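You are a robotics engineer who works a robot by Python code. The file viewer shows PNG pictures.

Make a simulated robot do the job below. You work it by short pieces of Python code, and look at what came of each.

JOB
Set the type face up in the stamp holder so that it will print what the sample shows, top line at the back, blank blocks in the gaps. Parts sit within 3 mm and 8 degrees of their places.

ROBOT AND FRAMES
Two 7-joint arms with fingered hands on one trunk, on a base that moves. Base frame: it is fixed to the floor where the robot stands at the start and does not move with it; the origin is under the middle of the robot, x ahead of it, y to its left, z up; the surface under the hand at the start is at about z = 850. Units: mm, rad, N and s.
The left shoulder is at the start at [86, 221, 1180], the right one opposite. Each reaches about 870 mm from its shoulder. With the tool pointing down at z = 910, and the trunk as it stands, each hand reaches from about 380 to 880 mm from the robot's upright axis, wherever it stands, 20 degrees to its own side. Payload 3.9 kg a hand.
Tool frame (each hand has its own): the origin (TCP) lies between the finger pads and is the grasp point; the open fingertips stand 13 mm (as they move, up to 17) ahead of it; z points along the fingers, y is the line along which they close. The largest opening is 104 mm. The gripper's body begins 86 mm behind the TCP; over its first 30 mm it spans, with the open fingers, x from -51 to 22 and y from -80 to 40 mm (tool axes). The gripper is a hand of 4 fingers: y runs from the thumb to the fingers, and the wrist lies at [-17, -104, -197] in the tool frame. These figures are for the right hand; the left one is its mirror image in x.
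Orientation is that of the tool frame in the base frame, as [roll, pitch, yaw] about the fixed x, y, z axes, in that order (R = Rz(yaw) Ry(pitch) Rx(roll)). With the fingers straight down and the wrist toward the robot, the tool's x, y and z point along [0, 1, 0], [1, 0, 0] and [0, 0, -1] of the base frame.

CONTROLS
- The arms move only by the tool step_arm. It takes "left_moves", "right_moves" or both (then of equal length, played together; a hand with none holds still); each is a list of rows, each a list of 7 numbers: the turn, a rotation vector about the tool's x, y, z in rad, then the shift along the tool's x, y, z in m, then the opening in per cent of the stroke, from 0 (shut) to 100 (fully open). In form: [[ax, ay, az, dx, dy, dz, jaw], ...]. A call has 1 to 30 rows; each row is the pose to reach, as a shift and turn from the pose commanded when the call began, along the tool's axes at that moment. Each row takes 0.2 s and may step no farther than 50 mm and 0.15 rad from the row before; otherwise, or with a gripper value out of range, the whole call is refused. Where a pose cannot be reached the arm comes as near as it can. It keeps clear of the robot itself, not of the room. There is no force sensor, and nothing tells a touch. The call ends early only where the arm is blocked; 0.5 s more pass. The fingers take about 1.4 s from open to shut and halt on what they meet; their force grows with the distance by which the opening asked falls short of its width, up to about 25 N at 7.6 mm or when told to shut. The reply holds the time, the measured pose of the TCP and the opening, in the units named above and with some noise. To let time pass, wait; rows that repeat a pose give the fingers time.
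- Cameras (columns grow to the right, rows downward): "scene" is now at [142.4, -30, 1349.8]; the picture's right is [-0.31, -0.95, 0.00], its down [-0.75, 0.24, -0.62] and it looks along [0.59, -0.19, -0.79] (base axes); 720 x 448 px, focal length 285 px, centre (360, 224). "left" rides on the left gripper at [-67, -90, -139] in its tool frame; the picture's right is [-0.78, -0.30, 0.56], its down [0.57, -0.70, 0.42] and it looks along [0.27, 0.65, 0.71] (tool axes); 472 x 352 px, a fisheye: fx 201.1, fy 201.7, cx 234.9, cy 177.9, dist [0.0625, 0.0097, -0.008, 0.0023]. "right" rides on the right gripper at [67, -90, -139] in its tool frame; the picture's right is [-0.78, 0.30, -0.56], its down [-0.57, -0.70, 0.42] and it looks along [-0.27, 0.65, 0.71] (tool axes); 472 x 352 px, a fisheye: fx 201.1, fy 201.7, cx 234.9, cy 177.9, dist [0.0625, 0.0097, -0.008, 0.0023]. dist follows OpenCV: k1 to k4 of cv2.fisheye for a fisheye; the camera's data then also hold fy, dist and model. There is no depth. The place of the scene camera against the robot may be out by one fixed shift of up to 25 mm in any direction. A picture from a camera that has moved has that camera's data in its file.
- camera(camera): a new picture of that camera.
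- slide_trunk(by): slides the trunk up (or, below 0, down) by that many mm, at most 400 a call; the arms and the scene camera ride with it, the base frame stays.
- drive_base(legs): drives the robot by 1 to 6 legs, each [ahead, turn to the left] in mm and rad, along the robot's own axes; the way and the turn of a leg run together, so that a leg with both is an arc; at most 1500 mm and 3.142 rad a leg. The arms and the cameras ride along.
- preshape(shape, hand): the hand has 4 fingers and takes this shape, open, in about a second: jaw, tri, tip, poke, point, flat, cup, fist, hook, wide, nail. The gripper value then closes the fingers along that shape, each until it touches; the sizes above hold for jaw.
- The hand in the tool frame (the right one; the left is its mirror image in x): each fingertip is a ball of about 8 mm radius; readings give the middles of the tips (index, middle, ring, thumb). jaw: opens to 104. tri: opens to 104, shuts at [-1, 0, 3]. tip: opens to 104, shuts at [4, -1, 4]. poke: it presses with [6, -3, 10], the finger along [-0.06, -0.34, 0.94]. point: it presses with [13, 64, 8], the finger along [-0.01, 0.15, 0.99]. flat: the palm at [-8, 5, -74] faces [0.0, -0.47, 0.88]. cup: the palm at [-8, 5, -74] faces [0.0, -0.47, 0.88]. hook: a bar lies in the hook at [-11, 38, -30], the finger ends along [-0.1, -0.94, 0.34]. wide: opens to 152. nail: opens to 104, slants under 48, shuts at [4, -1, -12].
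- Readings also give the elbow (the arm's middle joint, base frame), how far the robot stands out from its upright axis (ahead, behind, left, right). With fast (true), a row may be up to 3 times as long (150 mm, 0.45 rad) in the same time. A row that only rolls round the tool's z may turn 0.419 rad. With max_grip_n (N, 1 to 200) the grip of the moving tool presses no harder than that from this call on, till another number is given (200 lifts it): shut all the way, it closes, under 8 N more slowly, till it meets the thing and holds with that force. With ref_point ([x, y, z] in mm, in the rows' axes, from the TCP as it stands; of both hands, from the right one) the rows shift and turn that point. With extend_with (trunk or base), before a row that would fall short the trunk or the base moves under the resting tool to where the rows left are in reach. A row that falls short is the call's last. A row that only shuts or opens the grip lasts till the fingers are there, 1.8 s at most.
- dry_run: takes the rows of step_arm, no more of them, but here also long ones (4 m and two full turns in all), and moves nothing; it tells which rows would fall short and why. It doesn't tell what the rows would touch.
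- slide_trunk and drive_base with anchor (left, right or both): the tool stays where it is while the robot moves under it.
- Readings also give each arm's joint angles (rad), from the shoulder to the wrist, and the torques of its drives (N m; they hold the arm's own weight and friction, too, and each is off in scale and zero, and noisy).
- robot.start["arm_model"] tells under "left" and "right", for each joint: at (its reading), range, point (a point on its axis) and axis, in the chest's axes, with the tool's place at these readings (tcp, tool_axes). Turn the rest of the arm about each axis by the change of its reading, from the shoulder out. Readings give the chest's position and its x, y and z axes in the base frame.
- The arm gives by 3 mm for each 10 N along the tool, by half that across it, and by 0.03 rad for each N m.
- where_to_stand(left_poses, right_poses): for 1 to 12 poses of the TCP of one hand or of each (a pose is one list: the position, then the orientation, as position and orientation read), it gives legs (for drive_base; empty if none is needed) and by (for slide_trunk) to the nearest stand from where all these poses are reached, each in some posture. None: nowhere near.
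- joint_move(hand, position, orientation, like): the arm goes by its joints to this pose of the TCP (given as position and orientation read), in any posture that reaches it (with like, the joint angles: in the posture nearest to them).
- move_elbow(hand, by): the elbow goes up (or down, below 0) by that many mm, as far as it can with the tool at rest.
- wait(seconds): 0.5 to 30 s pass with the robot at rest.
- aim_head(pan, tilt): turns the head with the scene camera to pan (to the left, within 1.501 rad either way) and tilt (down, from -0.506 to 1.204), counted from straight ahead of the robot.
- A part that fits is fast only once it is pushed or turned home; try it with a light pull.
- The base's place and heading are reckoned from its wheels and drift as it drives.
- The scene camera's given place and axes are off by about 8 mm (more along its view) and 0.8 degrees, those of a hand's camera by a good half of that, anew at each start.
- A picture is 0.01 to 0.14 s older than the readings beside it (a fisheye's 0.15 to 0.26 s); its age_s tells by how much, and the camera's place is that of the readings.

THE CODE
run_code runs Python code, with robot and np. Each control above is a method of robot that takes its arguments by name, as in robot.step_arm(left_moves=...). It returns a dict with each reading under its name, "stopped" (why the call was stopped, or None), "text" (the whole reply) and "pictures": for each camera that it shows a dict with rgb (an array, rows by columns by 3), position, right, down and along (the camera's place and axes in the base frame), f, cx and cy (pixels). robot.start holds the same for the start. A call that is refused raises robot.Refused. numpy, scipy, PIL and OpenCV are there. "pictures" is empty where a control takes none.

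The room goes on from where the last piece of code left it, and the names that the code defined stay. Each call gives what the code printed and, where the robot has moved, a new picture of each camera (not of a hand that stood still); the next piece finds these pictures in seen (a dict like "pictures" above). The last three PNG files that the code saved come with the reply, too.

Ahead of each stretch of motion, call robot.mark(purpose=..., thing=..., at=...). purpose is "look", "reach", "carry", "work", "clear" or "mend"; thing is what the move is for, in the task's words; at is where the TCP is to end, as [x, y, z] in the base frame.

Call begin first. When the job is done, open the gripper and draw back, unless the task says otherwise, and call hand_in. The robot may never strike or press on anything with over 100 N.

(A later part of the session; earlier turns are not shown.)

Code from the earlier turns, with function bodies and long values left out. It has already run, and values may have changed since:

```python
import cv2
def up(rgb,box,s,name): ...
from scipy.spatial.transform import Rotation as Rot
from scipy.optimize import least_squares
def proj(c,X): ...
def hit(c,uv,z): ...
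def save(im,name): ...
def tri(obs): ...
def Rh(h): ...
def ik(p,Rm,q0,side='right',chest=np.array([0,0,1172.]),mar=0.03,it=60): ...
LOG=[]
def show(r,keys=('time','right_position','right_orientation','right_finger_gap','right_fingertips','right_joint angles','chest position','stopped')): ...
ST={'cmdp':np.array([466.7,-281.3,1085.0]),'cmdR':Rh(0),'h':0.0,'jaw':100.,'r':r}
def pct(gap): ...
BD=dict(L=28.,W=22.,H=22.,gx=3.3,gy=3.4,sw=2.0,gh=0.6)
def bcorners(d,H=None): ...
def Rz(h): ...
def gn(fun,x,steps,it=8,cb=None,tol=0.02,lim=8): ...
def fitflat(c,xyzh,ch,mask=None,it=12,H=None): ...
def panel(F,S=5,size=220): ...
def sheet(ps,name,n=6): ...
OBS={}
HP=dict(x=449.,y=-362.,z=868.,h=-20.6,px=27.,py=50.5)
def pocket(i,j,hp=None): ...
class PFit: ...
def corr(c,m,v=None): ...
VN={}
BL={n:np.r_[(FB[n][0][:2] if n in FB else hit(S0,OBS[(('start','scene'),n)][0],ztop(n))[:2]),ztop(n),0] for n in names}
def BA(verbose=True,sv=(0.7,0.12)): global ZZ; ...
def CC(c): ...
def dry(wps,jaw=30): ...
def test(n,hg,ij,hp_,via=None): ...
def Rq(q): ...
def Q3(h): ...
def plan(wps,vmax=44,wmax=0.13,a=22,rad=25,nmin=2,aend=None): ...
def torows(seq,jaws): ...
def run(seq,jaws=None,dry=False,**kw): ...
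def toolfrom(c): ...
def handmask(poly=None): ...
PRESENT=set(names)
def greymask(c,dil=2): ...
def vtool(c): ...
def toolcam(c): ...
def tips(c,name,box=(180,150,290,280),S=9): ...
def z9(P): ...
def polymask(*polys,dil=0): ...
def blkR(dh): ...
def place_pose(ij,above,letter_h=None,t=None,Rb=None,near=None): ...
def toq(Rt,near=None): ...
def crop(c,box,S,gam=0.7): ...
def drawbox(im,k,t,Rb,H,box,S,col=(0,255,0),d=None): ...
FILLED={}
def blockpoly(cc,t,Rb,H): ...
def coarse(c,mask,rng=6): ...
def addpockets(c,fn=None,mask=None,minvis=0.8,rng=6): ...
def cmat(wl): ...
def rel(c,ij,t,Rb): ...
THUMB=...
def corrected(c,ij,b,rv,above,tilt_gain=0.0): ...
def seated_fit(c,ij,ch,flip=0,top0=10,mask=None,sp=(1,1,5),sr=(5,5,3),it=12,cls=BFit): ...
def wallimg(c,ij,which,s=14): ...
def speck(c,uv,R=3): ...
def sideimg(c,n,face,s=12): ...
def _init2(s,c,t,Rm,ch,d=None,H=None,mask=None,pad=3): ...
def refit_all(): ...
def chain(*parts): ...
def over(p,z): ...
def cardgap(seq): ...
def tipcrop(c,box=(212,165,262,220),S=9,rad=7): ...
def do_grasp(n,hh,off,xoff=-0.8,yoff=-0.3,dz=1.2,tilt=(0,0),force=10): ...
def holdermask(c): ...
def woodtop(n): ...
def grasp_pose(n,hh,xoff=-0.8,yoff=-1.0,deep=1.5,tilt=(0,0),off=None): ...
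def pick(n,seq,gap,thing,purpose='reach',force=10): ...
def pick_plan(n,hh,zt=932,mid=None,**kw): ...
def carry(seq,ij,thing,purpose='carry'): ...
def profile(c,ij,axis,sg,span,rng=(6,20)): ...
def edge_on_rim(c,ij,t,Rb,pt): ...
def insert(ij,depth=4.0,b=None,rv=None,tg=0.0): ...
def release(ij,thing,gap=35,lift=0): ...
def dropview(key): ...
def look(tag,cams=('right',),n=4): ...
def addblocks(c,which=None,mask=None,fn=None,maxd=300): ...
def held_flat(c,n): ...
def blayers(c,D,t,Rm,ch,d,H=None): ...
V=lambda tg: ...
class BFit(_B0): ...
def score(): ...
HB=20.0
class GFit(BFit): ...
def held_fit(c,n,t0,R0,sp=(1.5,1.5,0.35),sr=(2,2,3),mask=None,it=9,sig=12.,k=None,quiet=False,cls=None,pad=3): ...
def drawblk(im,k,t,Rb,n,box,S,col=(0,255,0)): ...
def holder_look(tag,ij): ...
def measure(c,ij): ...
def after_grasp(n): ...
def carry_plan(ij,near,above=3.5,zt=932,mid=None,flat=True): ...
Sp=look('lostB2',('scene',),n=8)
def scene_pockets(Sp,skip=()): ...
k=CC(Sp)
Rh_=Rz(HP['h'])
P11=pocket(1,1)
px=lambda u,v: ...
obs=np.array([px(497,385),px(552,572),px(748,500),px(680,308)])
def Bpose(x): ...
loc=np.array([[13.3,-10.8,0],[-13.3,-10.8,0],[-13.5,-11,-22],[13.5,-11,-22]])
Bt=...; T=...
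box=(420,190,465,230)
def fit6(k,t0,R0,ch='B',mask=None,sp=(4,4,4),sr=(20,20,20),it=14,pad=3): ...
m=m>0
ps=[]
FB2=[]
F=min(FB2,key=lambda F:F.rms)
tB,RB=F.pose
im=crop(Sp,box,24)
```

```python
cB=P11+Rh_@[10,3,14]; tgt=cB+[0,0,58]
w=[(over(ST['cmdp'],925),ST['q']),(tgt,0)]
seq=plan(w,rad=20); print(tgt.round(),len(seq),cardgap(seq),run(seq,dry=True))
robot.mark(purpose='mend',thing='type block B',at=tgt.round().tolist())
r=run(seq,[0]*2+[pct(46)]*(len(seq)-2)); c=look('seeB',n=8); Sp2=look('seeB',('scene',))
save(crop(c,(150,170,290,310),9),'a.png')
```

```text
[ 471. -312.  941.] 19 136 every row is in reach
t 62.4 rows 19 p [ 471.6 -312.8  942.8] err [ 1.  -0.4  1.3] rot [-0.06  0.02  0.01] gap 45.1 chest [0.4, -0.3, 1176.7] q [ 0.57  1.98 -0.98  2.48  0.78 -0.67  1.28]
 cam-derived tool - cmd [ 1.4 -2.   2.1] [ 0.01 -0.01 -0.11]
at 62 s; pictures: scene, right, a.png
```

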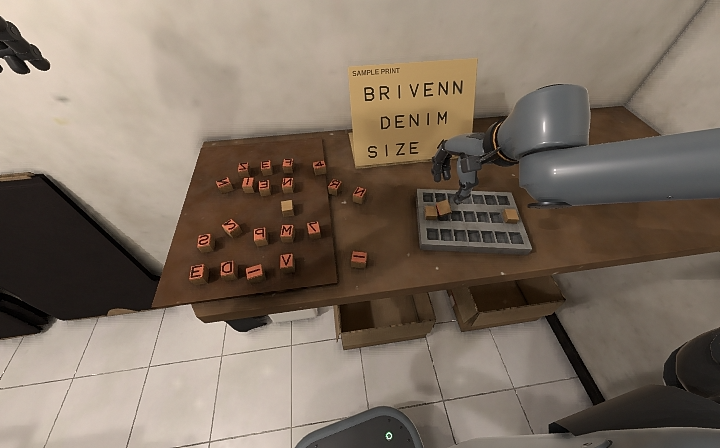

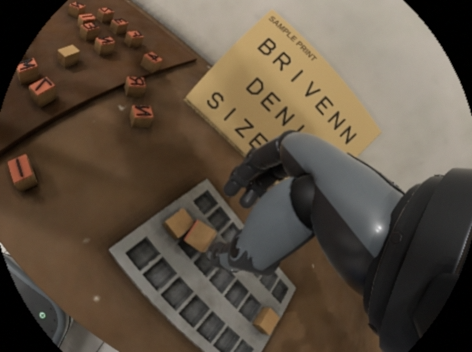

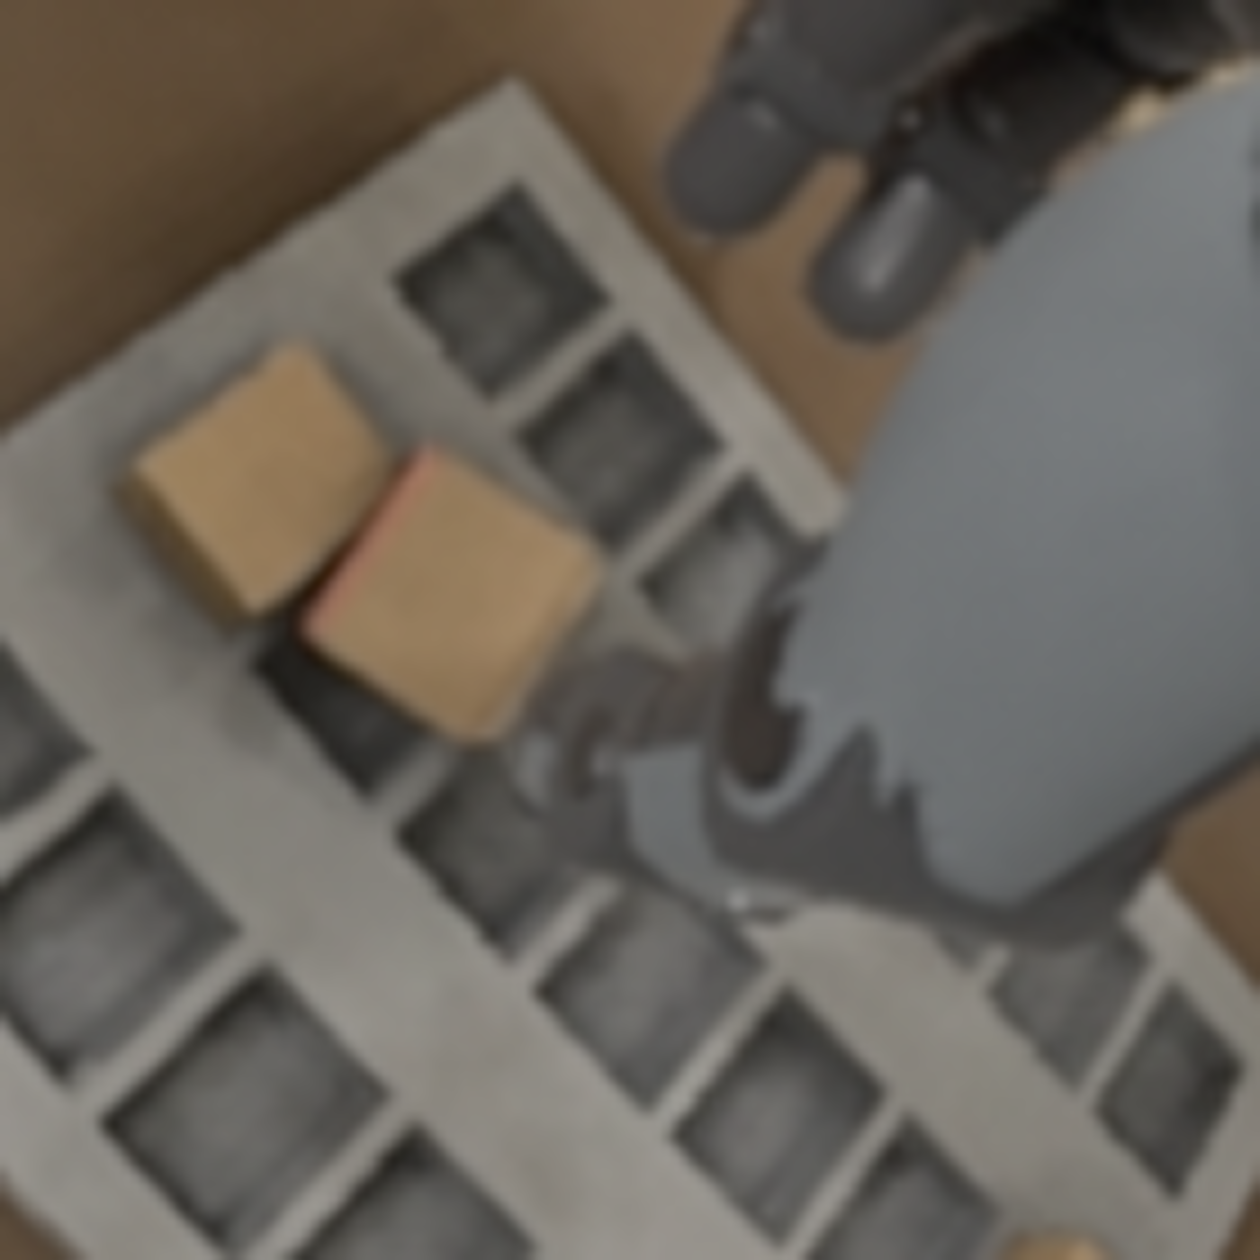

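```python
FILLED[(1,1)]=('x',0); addpockets(c,rng=3); del FILLED[(1,1)]; addblocks(c,maxd=330); BA(False); print(VN[(c['tag'],'right')].round(2))
kh=CC(c); ks=CC(Sp)
def z9b(u,v): return np.array([150+u/9-0.5,170+v/9-0.5])
oh=np.array([z9b(424,443),z9b(298,628),z9b(452,738),z9b(578,540)])
for a,b in zip(oh,obs): X=tri([(kh,a),(ks,b)]); print((Rh_.T@(X-P11)).round(1),(proj(kh,X)-a).round(1),(proj(ks,X)-b).round(1))
def nomask(k,shape,*polys):
    m=np.ones(shape,np.uint8)
    for P in polys: cv2.fillPoly(m,[np.round(P).astype(np.int32)],0)
    return m>0
def joint6(views,t0,R0,sp=(4,4,4),sr=(20,20,20),it=14,extra=None):
    Fs=[BFit(k,t0,R0,'B',mask=m,pad=3) for k,m,w in views]; cen=np.array([0,0,-11.])
    def P(x):
        R=Rot.from_rotvec(np.radians(x[3:])).as_matrix()@R0; return t0+R0@cen+x[:3]-R@cen,R
    def cb(x,kk):
        for F in Fs:
            if kk in(2,4,6,8): F.setmask(*P(x))
            if kk>=2: F.reweight(*P(x),k=15.)
    x,Hs=gn(lambda x:np.concatenate([F.res(*P(x)).ravel()/v[2] for F,v in zip(Fs,views)]+[x/np.r_[sp,sr]]+([extra(*P(x))] if extra else [])),np.zeros(6),[.3,.3,.3,1,1,1],it,cb,lim=5)
    for F in Fs: F.pose=P(x); F.reweight(*F.pose); F.rms=np.sqrt(np.mean(np.minimum(F.e,60)**2))
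    return Fs
mh=nomask(kh,(352,472),blockpoly(kh,pocket(1,0)+[0,0,12.5],Rh_,12.5),np.array([z9b(*p) for p in((505,745),(545,680),(610,640),(800,640),(800,900),(560,880))]))
ms=nomask(ks,(448,720),blockpoly(ks,pocket(1,0)+[0,0,12.5],Rh_,12.5))
R00=np.array([[1,0,0],[0,0,1],[0,-1,0.]]); res=[]
for e in((-23,-38,28),(-10,-30,20),(-30,-30,30)):
    t,Rb=Bpose(np.r_[0,0,0,e]); t=P11+Rh_@[11,3,13]-Rb@[0,0,-11]
    Fs=joint6([(kh,mh,15),(ks,ms,35)],t,Rb); t,Rb=Fs[0].pose; Cn=(np.r_[T,Bt]@Rb.T+t-P11)@Rh_
    print(Rot.from_matrix(Rh_.T@Rb@R00.T).as_euler('xyz',degrees=True).round(0),[F.rms.round(1) for F in Fs],Cn.mean(0).round(1)); res.append(Fs)
Fs=min(res,key=lambda Fs:Fs[0].rms); tB,RB=Fs[0].pose; print(((np.r_[T,Bt]@RB.T+tB-P11)@Rh_).round(1))
b1_=(160,200,230,270); save(np.hstack([drawblk(crop(c,b1_,10),kh,tB,RB,'B',b1_,10),cv2.resize(panel(Fs[0],size=350),(350,700)),cv2.resize(panel(Fs[1],size=350),(350,700))]),'a.png')
```

```text
coarse [ 0. -1.  0.] pockets 10
[-0.74  0.05  0.3  -0.03  0.06 -0.02]
[13.5 18.9 19.9] [0.  0.6] [-0.3 -0.2]
[-9.8 11.8 10.1] [0.  0.1] [-0. -0.]
[-11.6  -7.6  28.1] [0.3 0.7] [-0.4 -0.1]
[11.   0.3 38.4] [0.1 0.7] [-0.3 -0.2]
[-16. -36.  24.] [np.float64(10.8), np.float64(22.4)] [ 8.   5.3 15.9]
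[ -6. -37.  22.] [np.float64(12.0), np.float64(22.9)] [ 7.4  5.7 17.1]
[-16. -36.  25.] [np.float64(10.8), np.float64(22.2)] [ 7.8  5.4 16.4]
[[ 22.1  20.   12.8]
 [  8.3  20.3  29.9]
 [-11.6  11.3  14.1]
 [  2.2  10.9  -3.1]
 [ 27.7  -0.8  17.7]
 [ 13.8  -0.4  34.8]
 [ -6.   -9.5  18.9]
 [  7.8  -9.8   1.8]]
at 62 s; pictures: a.png
```

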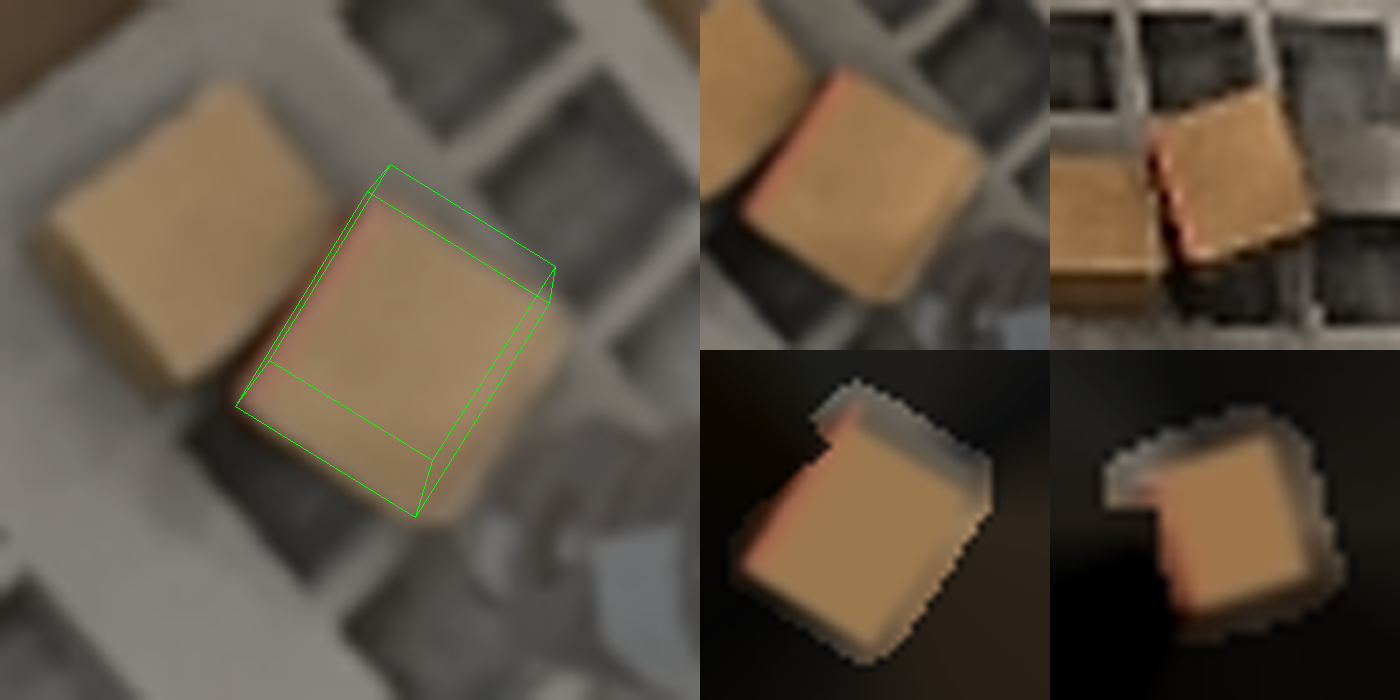

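```python
loch=np.r_[loc,[[13.5,11,-22],[-13.5,11,-22]]]; ohh=np.r_[oh,[z9b(606,575),z9b(488,748)]]
def resB(x):
    t,Rb=Bpose(x); return np.r_[((proj(kh,loch@Rb.T+t)-ohh)/np.array([.3,.3,.3,.3,.5,.6])[:,None]).ravel(),((proj(ks,loc@Rb.T+t)-obs)/0.35).ravel()]
s=least_squares(resB,[5,10,10,-30,-25,20]); print(s.x.round(1),s.cost.round(1),np.sqrt(np.diag(np.linalg.inv(s.jac.T@s.jac))).round(1)); tB,RB=Bpose(s.x)
Cn=(np.r_[T,Bt]@RB.T+tB-P11)@Rh_; print(Cn.round(1),Cn.mean(0).round(1)); print('axes in holder frame: long',(Rh_.T@RB[:,0]).round(2),'width',(Rh_.T@RB[:,1]).round(2),'face',(Rh_.T@RB[:,2]).round(2))
save(np.hstack([drawblk(crop(c,b1_,10),kh,tB,RB,'B',b1_,10),drawblk(crop(Sp,(425,192,460,227),20),ks,tB,RB,'B',(425,192,460,227),20)]),'a.png')
```

```text
[  5.2  11.6  10.1 -29.6 -22.   18.1] 16.1 [0.6 0.3 0.9 1.3 1.2 0.6]
[[ 22.2  11.5   6.3]
 [ 12.   19.6  24. ]
 [-11.8  11.8  13.9]
 [ -1.6   3.7  -3.8]
 [ 24.3  -8.   16.4]
 [ 14.1   0.1  34.1]
 [ -9.7  -7.7  24. ]
 [  0.5 -15.7   6.2]] [ 6.2  1.9 15.1]
axes in holder frame: long [0.88 0.29 0.38] width [ 0.46 -0.37 -0.81] face [-0.09  0.88 -0.46]
at 62 s; pictures: a.png
```

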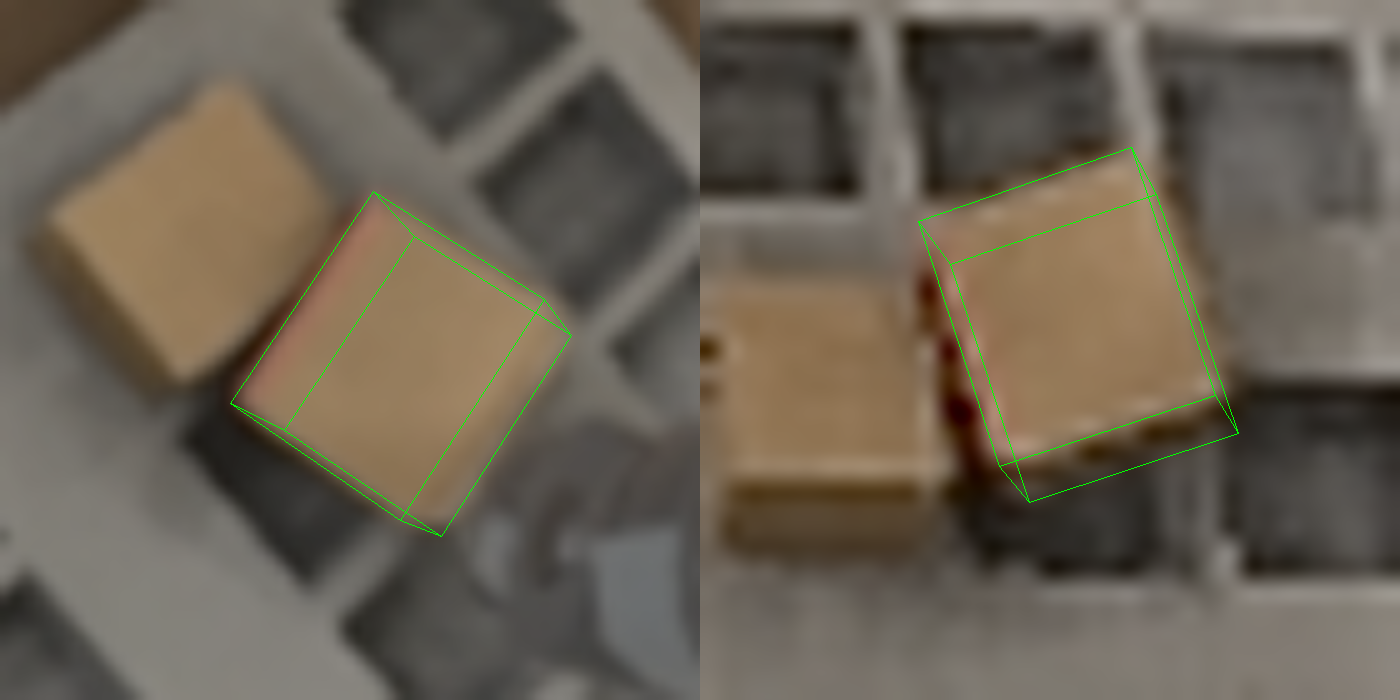

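```python
tB=tB+Rh_@[1.0,-0.5,-1.3]   # settle it onto the rim along the line of sight
cenB=tB+RB@[0,0,-10.5]
def toolR(y,z):
    y=np.array(y)/np.linalg.norm(y); z=np.array(z)-y*(y@z); z/=np.linalg.norm(z); return np.c_[np.cross(y,z),y,z]
Ral=toolR(RB[:,0],RB[:,1]); print('aligned',toq(Ral).round(1))
qn=np.array(ST['r']['right_joint angles'])
def reach(p,Rm,dz):
    best=9
    for s in(qn,[1.2,0.3,-1.2,1.3,0.7,-1.2,1.2],[0.3,2.2,-1.1,2.3,0.2,-0.4,1.9],[0.9,0.6,-1.0,1.7,1.0,-1.0,0]):
        q,e=ik(np.array(p,float),Rm,s,chest=np.array([0,0,1172.+dz]),mar=0.06,it=80); best=min(best,e)
        if e<2e-3: return 'ok'
    return '--'
need={'Bgrip':(cenB+[0,0,8],Ral),'Z':(BL['Z'][:3]+[0,0,-3],Rh(-9)),'E1':(BL['E1'][:3],Rh(-5)),'E1x':(BL['E1'][:3],Rh(85)),'N1x':(BL['N1'][:3],Rh(12.5)),'N1':(BL['N1'][:3],Rh(102.5)),'4':(BL['4'][:3],Rh(88.6)),'2x':(BL['2'][:3],Rh(-58)),'2':(BL['2'][:3],Rh(32)),'E3':(BL['E3'][:3],Rh(-5)),'E3x':(BL['E3'][:3],Rh(85)),
      'p20':(pocket(2,0)+[0,0,55],Rh(-21)),'p21':(pocket(2,1)+[0,0,55],Rh(-21)),'p23':(pocket(2,3)+[0,0,55],Rh(-21)),'p26':(pocket(2,6)+[0,0,55],Rh(-21)),'p11':(pocket(1,1)+[0,0,55],Rh(-21)),'p13':(pocket(1,3)+[0,0,55],Rh(-21)),'p20x':(pocket(2,0)+[0,0,55],Rh(69)),'I3':(BL['I3'][:3]+[0,0,50],Rh(65)),'V':(BL['V'][:3]+[0,0,50],Rh(-9))}
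import warnings; warnings.filterwarnings('ignore')
for dz in(0,50,100,150,200): print(dz,[n for n,(p,Rm) in need.items() if reach(p,Rm,dz)!='ok'])
```

```text
aligned [ -9.2 -23.  -28.1]
0 ['E1x', 'N1', 'p21', 'p23', 'p26']
50 ['E1x', 'N1']
100 ['Z', 'E1x', 'N1']
150 ['Z', 'E1x', 'N1', '4']
200 ['Z', 'E1', 'E1x', 'N1x', 'N1', '4', '2x']
at 62 s; pictures: none, as the robot has not moved
```

```python
robot.mark(purpose='mend',thing='type block B',at=ST['cmdp'].round().tolist())
r=robot.slide_trunk(by=65,anchor='right'); ST['r']=r; show(r)
c=look('seeB2'); FILLED[(1,1)]=('x',0); addpockets(c,rng=5); del FILLED[(1,1)]; addblocks(c,maxd=330); BA(False); pv,Rv=vtool(c); print('vis',pv.round(1),'old cmd',ST['cmdp'].round(1),toq(Rv).round(2))
qg=np.array([-9.2,-21,-28]); Rg=Rq(qg); g=tB+RB@[0,-10.3,-11.3]-Rg@[-1.0,0,0]
for nm,pt in(('thumb open',(0,-25,5.5)),('thumb shut',(0,-19,5.5)),('index',(8.5,24,6)),('middle',(-11,24,6)),('thumb joint',(0,-42,-14))): print(nm,(Rh_.T@(g+Rg@pt-P11)).round(1),'in block',(RB.T@(g+Rg@pt-tB)).round(1))
```

```text
{'time': 64.0, 'right_position': [471.8, -313.4, 941.1], 'right_orientation': [3.142, -0.001, 1.57], 'right_finger_gap': 45.6, 'right_fingertips': [[10.0, 31.7, 3.9], [-11.4, 31.3, 3.7], [-30.0, -6.9, -54.6], [-0.7, -31.8, 3.1]], 'right_joint angles': [0.52, 1.831, -1.117, 2.382, 0.501, -0.667, 1.407], 'chest position': [1.0, -0.9, 1239.6], 'stopped': None}
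 cam-derived tool - cmd [ 0.6 -1.4  1. ] [ 0.08 -0.04 -0.23]
 coarse [ 0.  -0.5  0. ] pockets 10
vis [ 471.4 -313.6  941.8] old cmd [ 470.6 -312.4  941.5] [-0.19 -0.03  0.1 ]
thumb open [-17.6  -3.3   8.7] in block [-25.2  -5.7 -10.5]
thumb shut [-12.3  -1.6  10.8] in block [-19.2  -5.5 -10.4]
index [25.6 17.8 21.3] in block [23.7 -3.5 -1.6]
middle [27.6  0.6 30.2] in block [ 23.9  -3.5 -21.1]
thumb joint [-41.3  -0.8  18.8] in block [-41.5 -25.7 -10.6]
at 64 s; pictures: scene, left
```

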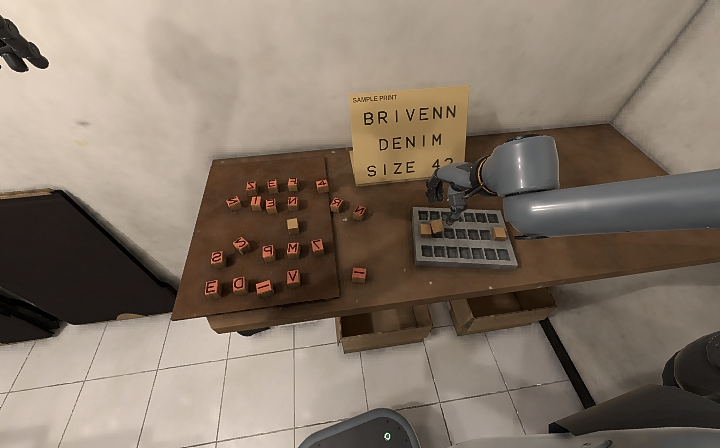

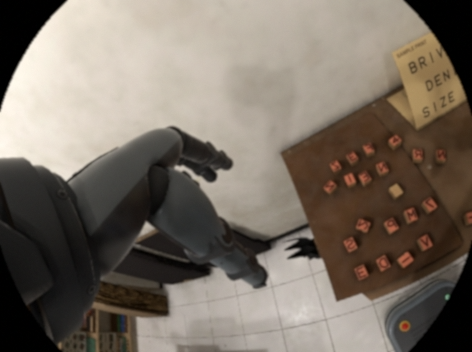

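```python
OFFP=np.array([0.7,-1.0,0.8])
pre=g-Rg@[0,0,24]-OFFP
seq=plan([(pre-Rg@[0,0,14],qg),(pre,qg)],rad=8); print(len(seq),run(seq,dry=True))
robot.mark(purpose='mend',thing='type block B',at=g.round().tolist())
r=run(seq,pct(35)); c=look('preB3',n=6)
FILLED[(1,1)]=('x',0); addpockets(c,rng=4); del FILLED[(1,1)]; BA(False); pv,Rv=vtool(c); print('vis-cmd',(pv-ST['cmdp']).round(1),VN[(c['tag'],'right')].round(2))
box=(170,180,270,280); im=crop(c,box,7); im2=drawblk(im.copy(),CC(c),tB,RB,'B',box,7); drawbox(im2,CC(c),pocket(1,0)+[0,0,12.5],Rh_,12.5,box,7,(255,255,0),dict(L=27,W=22)); save(np.hstack([im,im2]),'a.png')
```

```text
8 every row is in reach
t 65.9 rows 8 p [ 457.4 -294.2  912.2] err [-0.1 -0.4  2.1] rot [-0.27 -0.08 -0.06] gap 33.5 chest [1.0, -1.0, 1239.5] q [ 0.41  1.33 -1.3   2.32 -0.33 -1.54  1.51]
 cam-derived tool - cmd [ 1.2 -1.3  1.8] [-0.24  0.01 -0.07]
 coarse [ 0.  -0.5  0. ] pockets 8
vis-cmd [ 1.1 -1.   2.6] [ 0.16 -0.45 -0.37  0.04 -0.13  0.02]
at 66 s; pictures: scene, right, a.png
```

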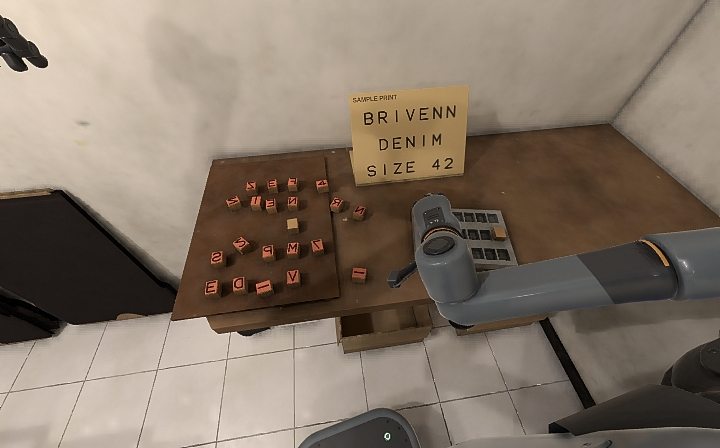

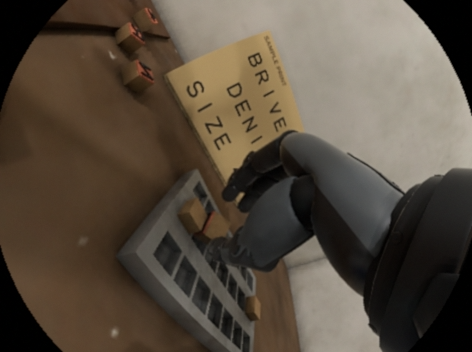

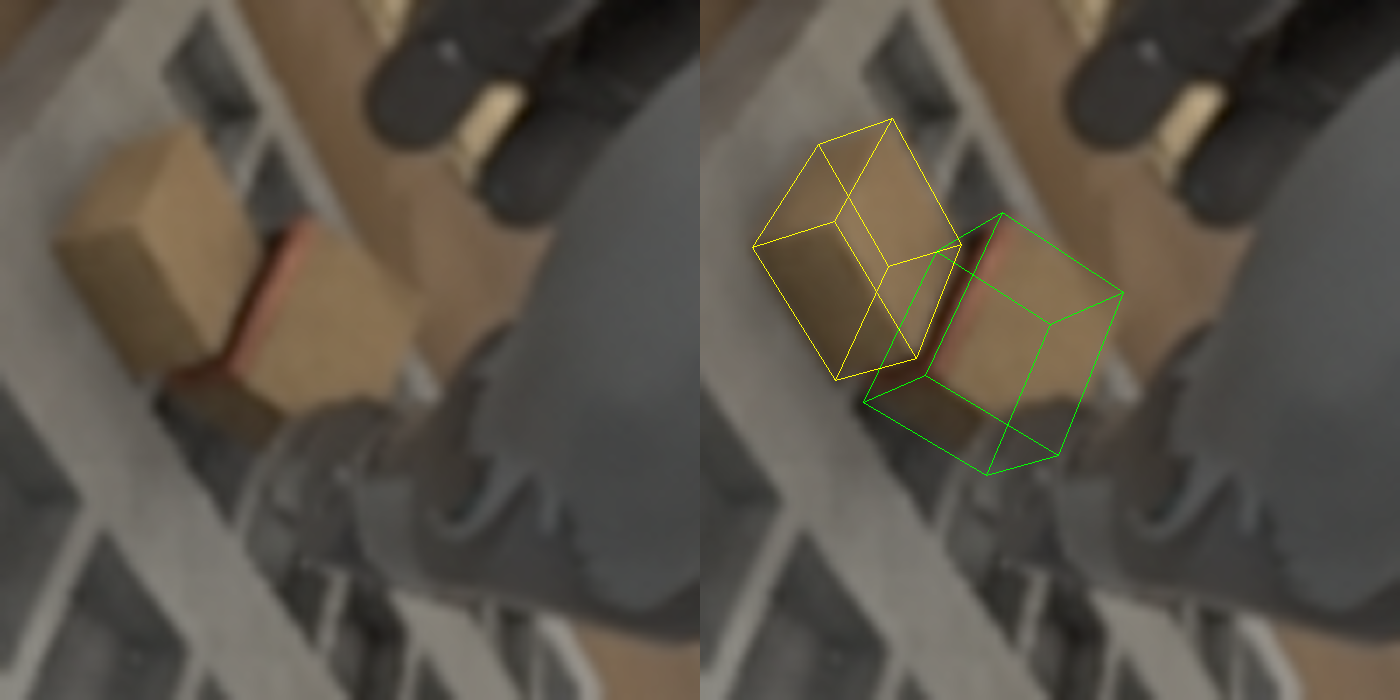

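```python
k3=CC(c); z7=lambda u,v:np.array([170+u/7-0.5,180+v/7-0.5])
o3_=np.array([z7(303,213),z7(227,373),z7(421,293),z7(166,386)]); l3=np.array([[13.3,-10.8,0],[-13.3,-10.8,0],[13.5,-11,-22],[-13.3,10.8,0]])
def resB3(x):
    t,Rb=Bpose(x); return np.r_[resB(x),((proj(k3,l3@Rb.T+t)-o3_)/np.array([.35,.35,.4,1.])[:,None]).ravel()]
s=least_squares(resB3,s.x); print(s.x.round(1),s.cost.round(1)); tB,RB=Bpose(s.x); Cn=(np.r_[T,Bt]@RB.T+tB-P11)@Rh_; print(Cn.round(1),Cn.mean(0).round(1)); print(toq(toolR(RB[:,0],RB[:,1])).round(1))
g=tB+RB@[0,-10.0,-11.3]-Rg@[-1.0,0,0]
for nm,pt in(('thumb open',(0,-25,5.5)),('thumb shut',(0,-19,5.5)),('index',(8.5,24,6)),('middle',(-11,24,6))): print(nm,(Rh_.T@(g+Rg@pt-P11)).round(1),'in block',(RB.T@(g+Rg@pt-tB)).round(1))
print('step in tool',(Rg.T@(g-pv)).round(1))
```

```text
[  5.7  11.7   9.2 -28.6 -22.2  18. ] 19.4
[[ 22.7  11.7   5.4]
 [ 12.5  19.5  23.3]
 [-11.3  11.7  13.1]
 [ -1.1   4.   -4.8]
 [ 24.9  -7.9  15.1]
 [ 14.7  -0.1  33. ]
 [ -9.1  -7.9  22.8]
 [  1.1 -15.6   4.9]] [ 6.8  1.9 14.1]
[ -9.1 -23.1 -27.1]
thumb open [-17.9  -3.1   8.8] in block [-25.2  -5.4 -10.6]
thumb shut [-12.6  -1.4  10.9] in block [-19.2  -5.2 -10.6]
index [25.3 18.1 21.3] in block [23.7 -3.  -1.7]
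middle [27.3  0.9 30.3] in block [ 23.9  -3.3 -21.2]
step in tool [ 0.9 -1.1 25. ]
at 66 s; pictures: none, as the robot has not moved
```

```python
gc=ST['cmdp']+(g-pv)
seq=[(gc-Rg@[0,0,z],qg) for z in(19,10,3,0)]
r=run(seq+[seq[-1]],[pct(35)]*4+[0],max_grip_n=5); print(r['right_fingertips']); c=look('gB3',n=6)
FILLED[(1,1)]=('x',0); addpockets(c,rng=3); del FILLED[(1,1)]; BA(False); pv,Rv=vtool(c); print('vis-cmd',(pv-ST['cmdp']).round(1))
box=(185,175,270,260); im=crop(c,box,8); im2=drawblk(im.copy(),CC(c),tB,RB,'B',box,8); save(np.hstack([im,im2]),'a.png')
```

```text
t 68.0 rows 5 p [ 463.7 -305.7  891.4] err [ 0.4 -0.1  2.6] rot [-0.25  0.02 -0.06] gap 22.5 chest [0.5, -0.6, 1239.5] q [ 0.4   1.32 -1.31  2.25 -0.35 -1.48  1.54]
[[8.8, 19.8, 4.3], [-11.3, 18.4, 4.1], [-29.9, -7.4, -57.4], [-0.5, -20.5, 2.9]]
 cam-derived tool - cmd [ 0.3 -1.8  2.6] [-0.16 -0.02 -0.02]
 coarse [-1.  -0.5  0. ] pockets 6
vis-cmd [ 1.  -1.3  2.7]
at 68 s; pictures: scene, right, a.png
```

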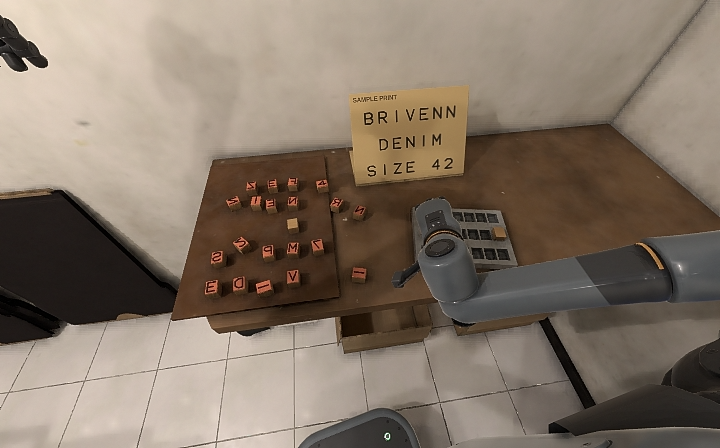

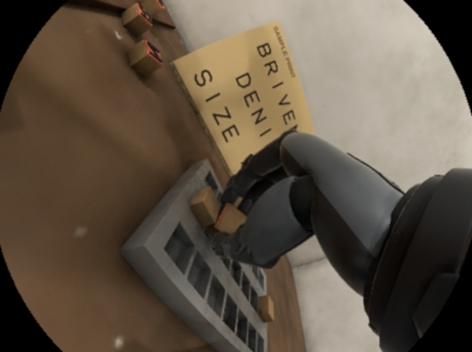

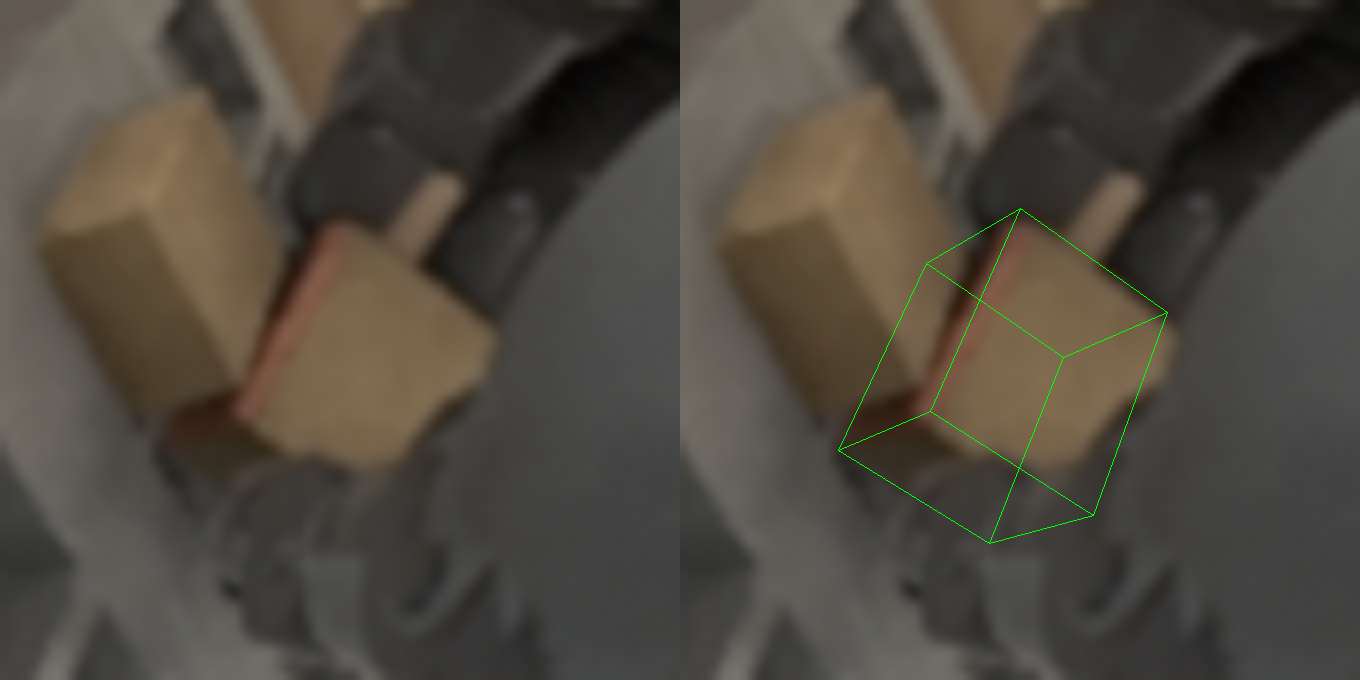

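```python
kt=toolcam(c); z8=lambda u,v:np.array([185+u/8-0.5,175+v/8-0.5])
tT=Rv.T@(tB-pv); RT=Rv.T@RB; print('planned: upper side centre in tool',(tT+RT@[0,-11,-11]).round(1))
o4_=np.array([z8(332,214),z8(235,412),z8(499,328),z8(160,432)])
def f4(x):
    R=Rot.from_rotvec(np.radians(x[3:])).as_matrix()@RT; t=tT+RT@[0,0,-11]+x[:3]-R@[0,0,-11]
    return np.r_[((proj(kt,l3@R.T+t)-o4_)/np.array([.4,.4,.4,1.])[:,None]).ravel(),x[:3]/1.5,x[3:]/5,((t+R@[0,-5,-11])[1]-0.2)/0.7]
s4=least_squares(f4,np.zeros(6)); x=s4.x; R=Rot.from_rotvec(np.radians(x[3:])).as_matrix()@RT; t=tT+RT@[0,0,-11]+x[:3]-R@[0,0,-11]
print(x.round(1),s4.cost.round(1),'upper side centre',(t+R@[0,-11,-11]).round(1)); print(R.round(2))
for tp in np.array(r['right_fingertips'])[[0,1,3]]: print((R.T@(tp-t)).round(1))
```

```text
planned: upper side centre in tool [-0.4 -0.  -1. ]
[-0.5 -0.2  0.3 -4.1 -4.1  3.4] 9.7 upper side centre [-0.1 -0.9 -0.6]
[[-0.07 -0.06  1.  ]
 [ 0.99  0.1   0.07]
 [-0.11  0.99  0.05]]
[19.5 -4.5 -0.5]
[ 19.4  -3.7 -20.6]
[-19.8  -9.6 -12.7]
at 68 s; pictures: none, as the robot has not moved
```

```python
def f4(x):
    R=Rot.from_rotvec(np.radians(x[3:])).as_matrix()@RT; t=tT+RT@[0,0,-11]+x[:3]-R@[0,0,-11]
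    return np.r_[((proj(kt,l3[:3]@R.T+t)-o4_[:3])/.4).ravel(),x[:3]/1.5,x[3:]/3,((t+R@[0,-5,-11])[1]-0.2)/0.7]
s4=least_squares(f4,np.zeros(6)); x=s4.x; R=Rot.from_rotvec(np.radians(x[3:])).as_matrix()@RT; t=tT+RT@[0,0,-11]+x[:3]-R@[0,0,-11]
print(x.round(1),s4.cost.round(1),'upper side centre',(t+R@[0,-11,-11]).round(1))
for tp in np.array(r['right_fingertips'])[[0,1,3]]: print((R.T@(tp-t)).round(1))
cgB=c; tH,RH=t,R
save(drawblk(crop(c,box,10),kt,tH,RH,'B',box,10),'a.png')
```

```text
[-0.7 -0.6  0.1 -2.1 -4.8  3.3] 9.1 upper side centre [-0.1 -1.  -0.8]
[19.7 -5.1 -0.4]
[ 19.6  -4.  -20.5]
[-19.7  -8.7 -12.5]
at 68 s; pictures: a.png
```

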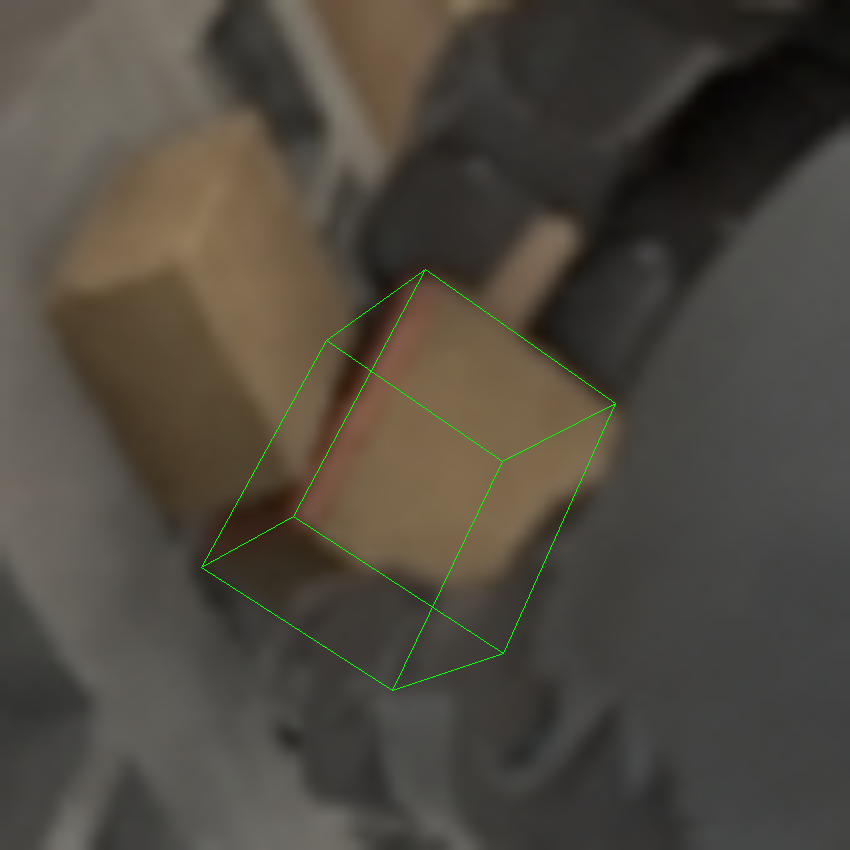

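```python
robot.mark(purpose='mend',thing='type block B',at=(ST['cmdp']+[0,0,26]).round().tolist())
s0=ST['cmdp'].copy(); r=run([(s0+[0,-z*0.15,z],qg) for z in(5,14,22,26)]); print(r['right_fingertips']); c=look('lB3',n=6)
im=crop(c,box,8); save(np.hstack([im,drawblk(im.copy(),kt,tH,RH,'B',box,8)]),'a.png')
```

```text
t 69.3 rows 4 p [ 463.5 -309.6  916.1] err [ 0.2 -0.1  1.3] rot [-0.25  0.02 -0.06] gap 21.6 chest [-0.2, -0.1, 1243.7] q [ 0.41  1.38 -1.29  2.31 -0.31 -1.48  1.53]
[[7.9, 19.0, 3.7], [-11.3, 18.4, 4.1], [-29.9, -6.1, -60.4], [-0.3, -22.2, 2.8]]
 cam-derived tool - cmd [ 0.3 -0.2  2. ] [-0.09 -0.17 -0.04]
at 69 s; pictures: scene, right, a.png
```

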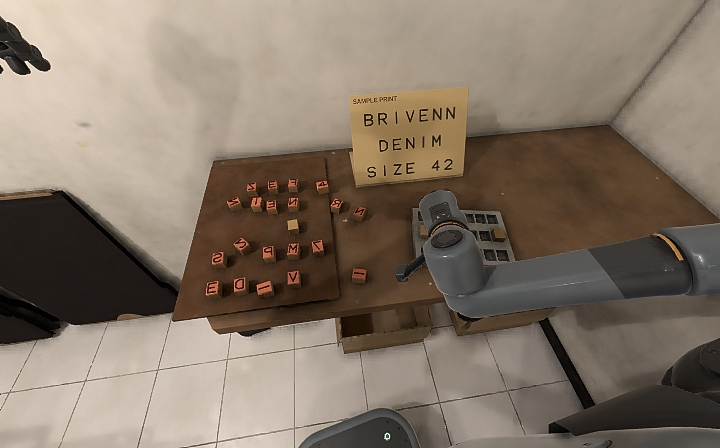

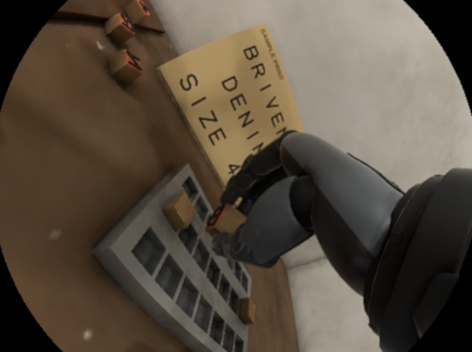

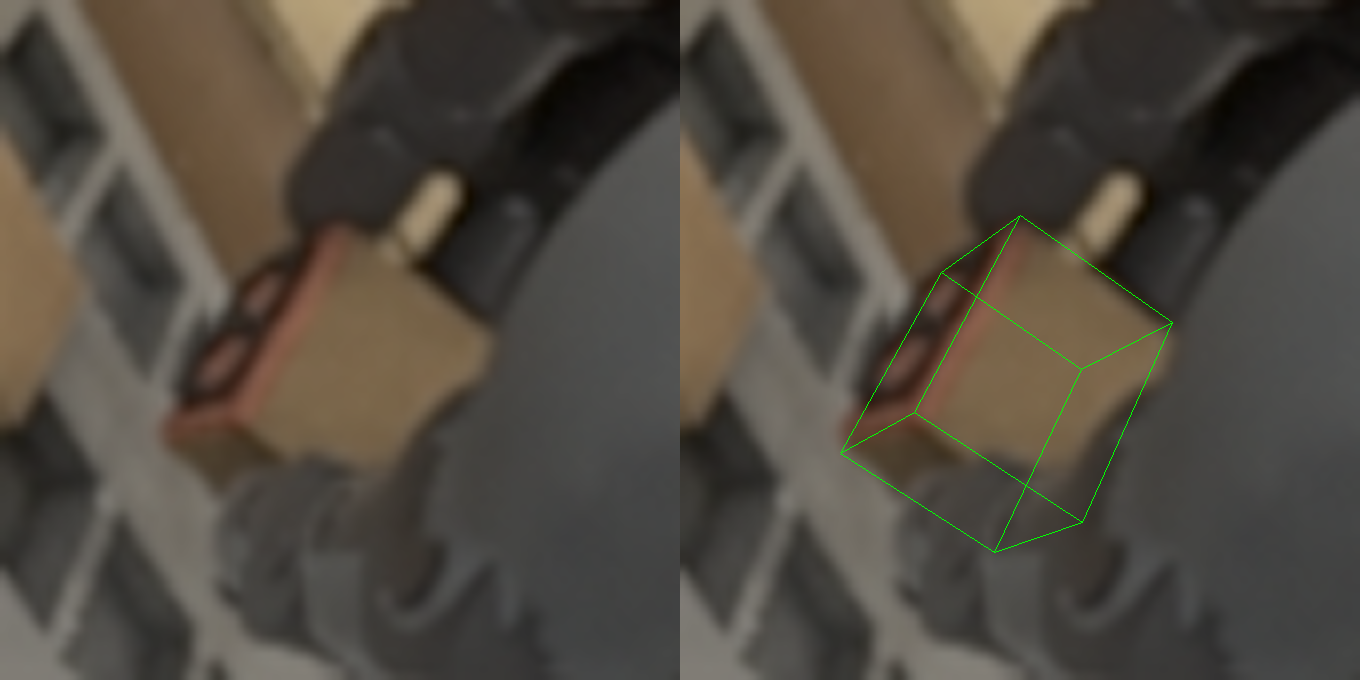

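```python
mk=~polymask(np.r_[[z8(*p) for p in((200,520),(235,480),(290,452),(340,462),(385,465),(420,410),(480,365),(500,320),(560,220),(680,120))],THUMB[12:]])
ps=[]; out=[]
for fl in(0,180):
    for H_ in(22,23.5):
        BD['H']=H_; R0_=Rot.from_rotvec(np.radians([-6,0,0])).as_matrix()@RH@Rz(fl)
        F=fit6(kt,tH,R0_,mask=mk,sp=(1.5,1.5,1.0),sr=(8,8,8)); t,R=F.pose; ps.append(panel(F,size=330)); out.append((F.rms,t,R))
        print(fl,H_,F.rms.round(1),'q',np.degrees(Rot.from_matrix(R@Rz(fl).T@np.array([[0,0,1],[1,0,0],[0,1,0.]]).T).as_rotvec()).round(1),[(Rz(fl)@R.T@(tp-t)).round(1).tolist() for tp in np.array(r['right_fingertips'])[[0,1,3]]])
BD['H']=22.; sheet(ps,'a.png',4)
```

```text
0 22 14.1 q [ -6.7 -10.6  12.8] [[16.4, -8.5, 1.8], [19.8, -4.4, -16.7], [-21.6, -11.6, -15.7]]
0 23.5 15.0 q [-5.3 -9.7 11.1] [[17.1, -8.1, -0.1], [20.0, -4.4, -18.8], [-21.6, -10.6, -16.4]]
180 22 14.5 q [ -4.9 -11.   13.5] [[17.2, -7.5, 0.9], [20.8, -3.3, -17.5], [-20.8, -9.3, -16.9]]
180 23.5 15.2 q [-4.7 -4.8  7.4] [[17.9, -7.1, -1.7], [19.7, -5.0, -20.7], [-21.7, -10.4, -15.3]]
at 69 s; pictures: a.png
```

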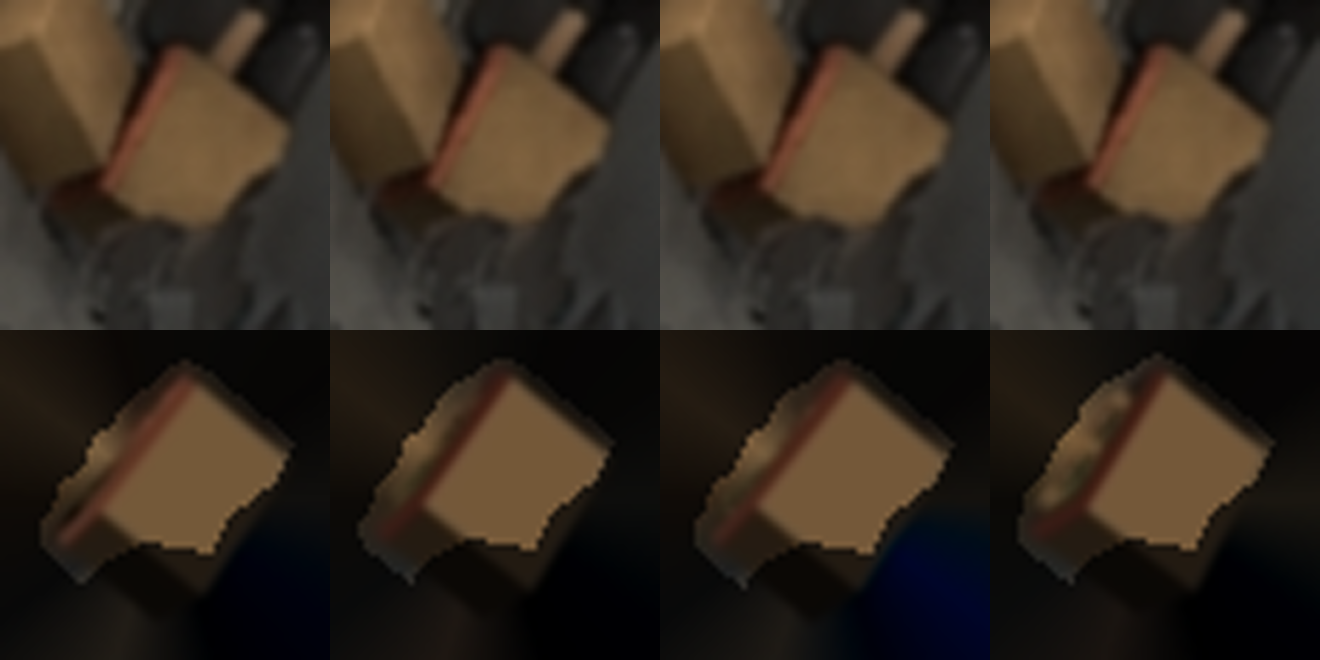

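```python
kt=toolcam(c); ps=[]; out=[]
for fl in(0,180):
    for H_ in(22,23.5):
        BD['H']=H_; R0_=Rot.from_rotvec(np.radians([-6,0,0])).as_matrix()@RH@Rz(fl)
        F=fit6(kt,tH,R0_,mask=mk,sp=(1.5,1.5,1.0),sr=(8,8,8)); t,R=F.pose; ps.append(panel(F,size=330)); out.append((F.rms,t,R))
        print(fl,H_,F.rms.round(1),'q',np.degrees(Rot.from_matrix(R@Rz(fl).T@np.array([[0,0,1],[1,0,0],[0,1,0.]]).T).as_rotvec()).round(1),[(Rz(fl)@R.T@(tp-t)).round(1).tolist() for tp in np.array(r['right_fingertips'])[[0,1,3]]])
BD['H']=22.; sheet(ps,'a.png',4)
```

```text
0 22 14.5 q [-7.1  2.2  6.5] [[18.6, -4.9, -0.7], [20.2, -5.2, -19.8], [-21.0, -11.2, -13.3]]
0 23.5 14.5 q [-7.   1.8  6. ] [[18.1, -6.1, -0.7], [19.5, -6.2, -19.8], [-21.6, -12.2, -13.1]]
180 22 14.7 q [-6.9  1.2  7.2] [[18.2, -5.7, -0.3], [20.0, -5.6, -19.4], [-21.2, -11.7, -13.5]]
180 23.5 14.5 q [-6.4  0.2  6.7] [[18.6, -5.3, -0.8], [20.2, -4.9, -19.9], [-21.0, -10.8, -13.7]]
at 69 s; pictures: a.png
```

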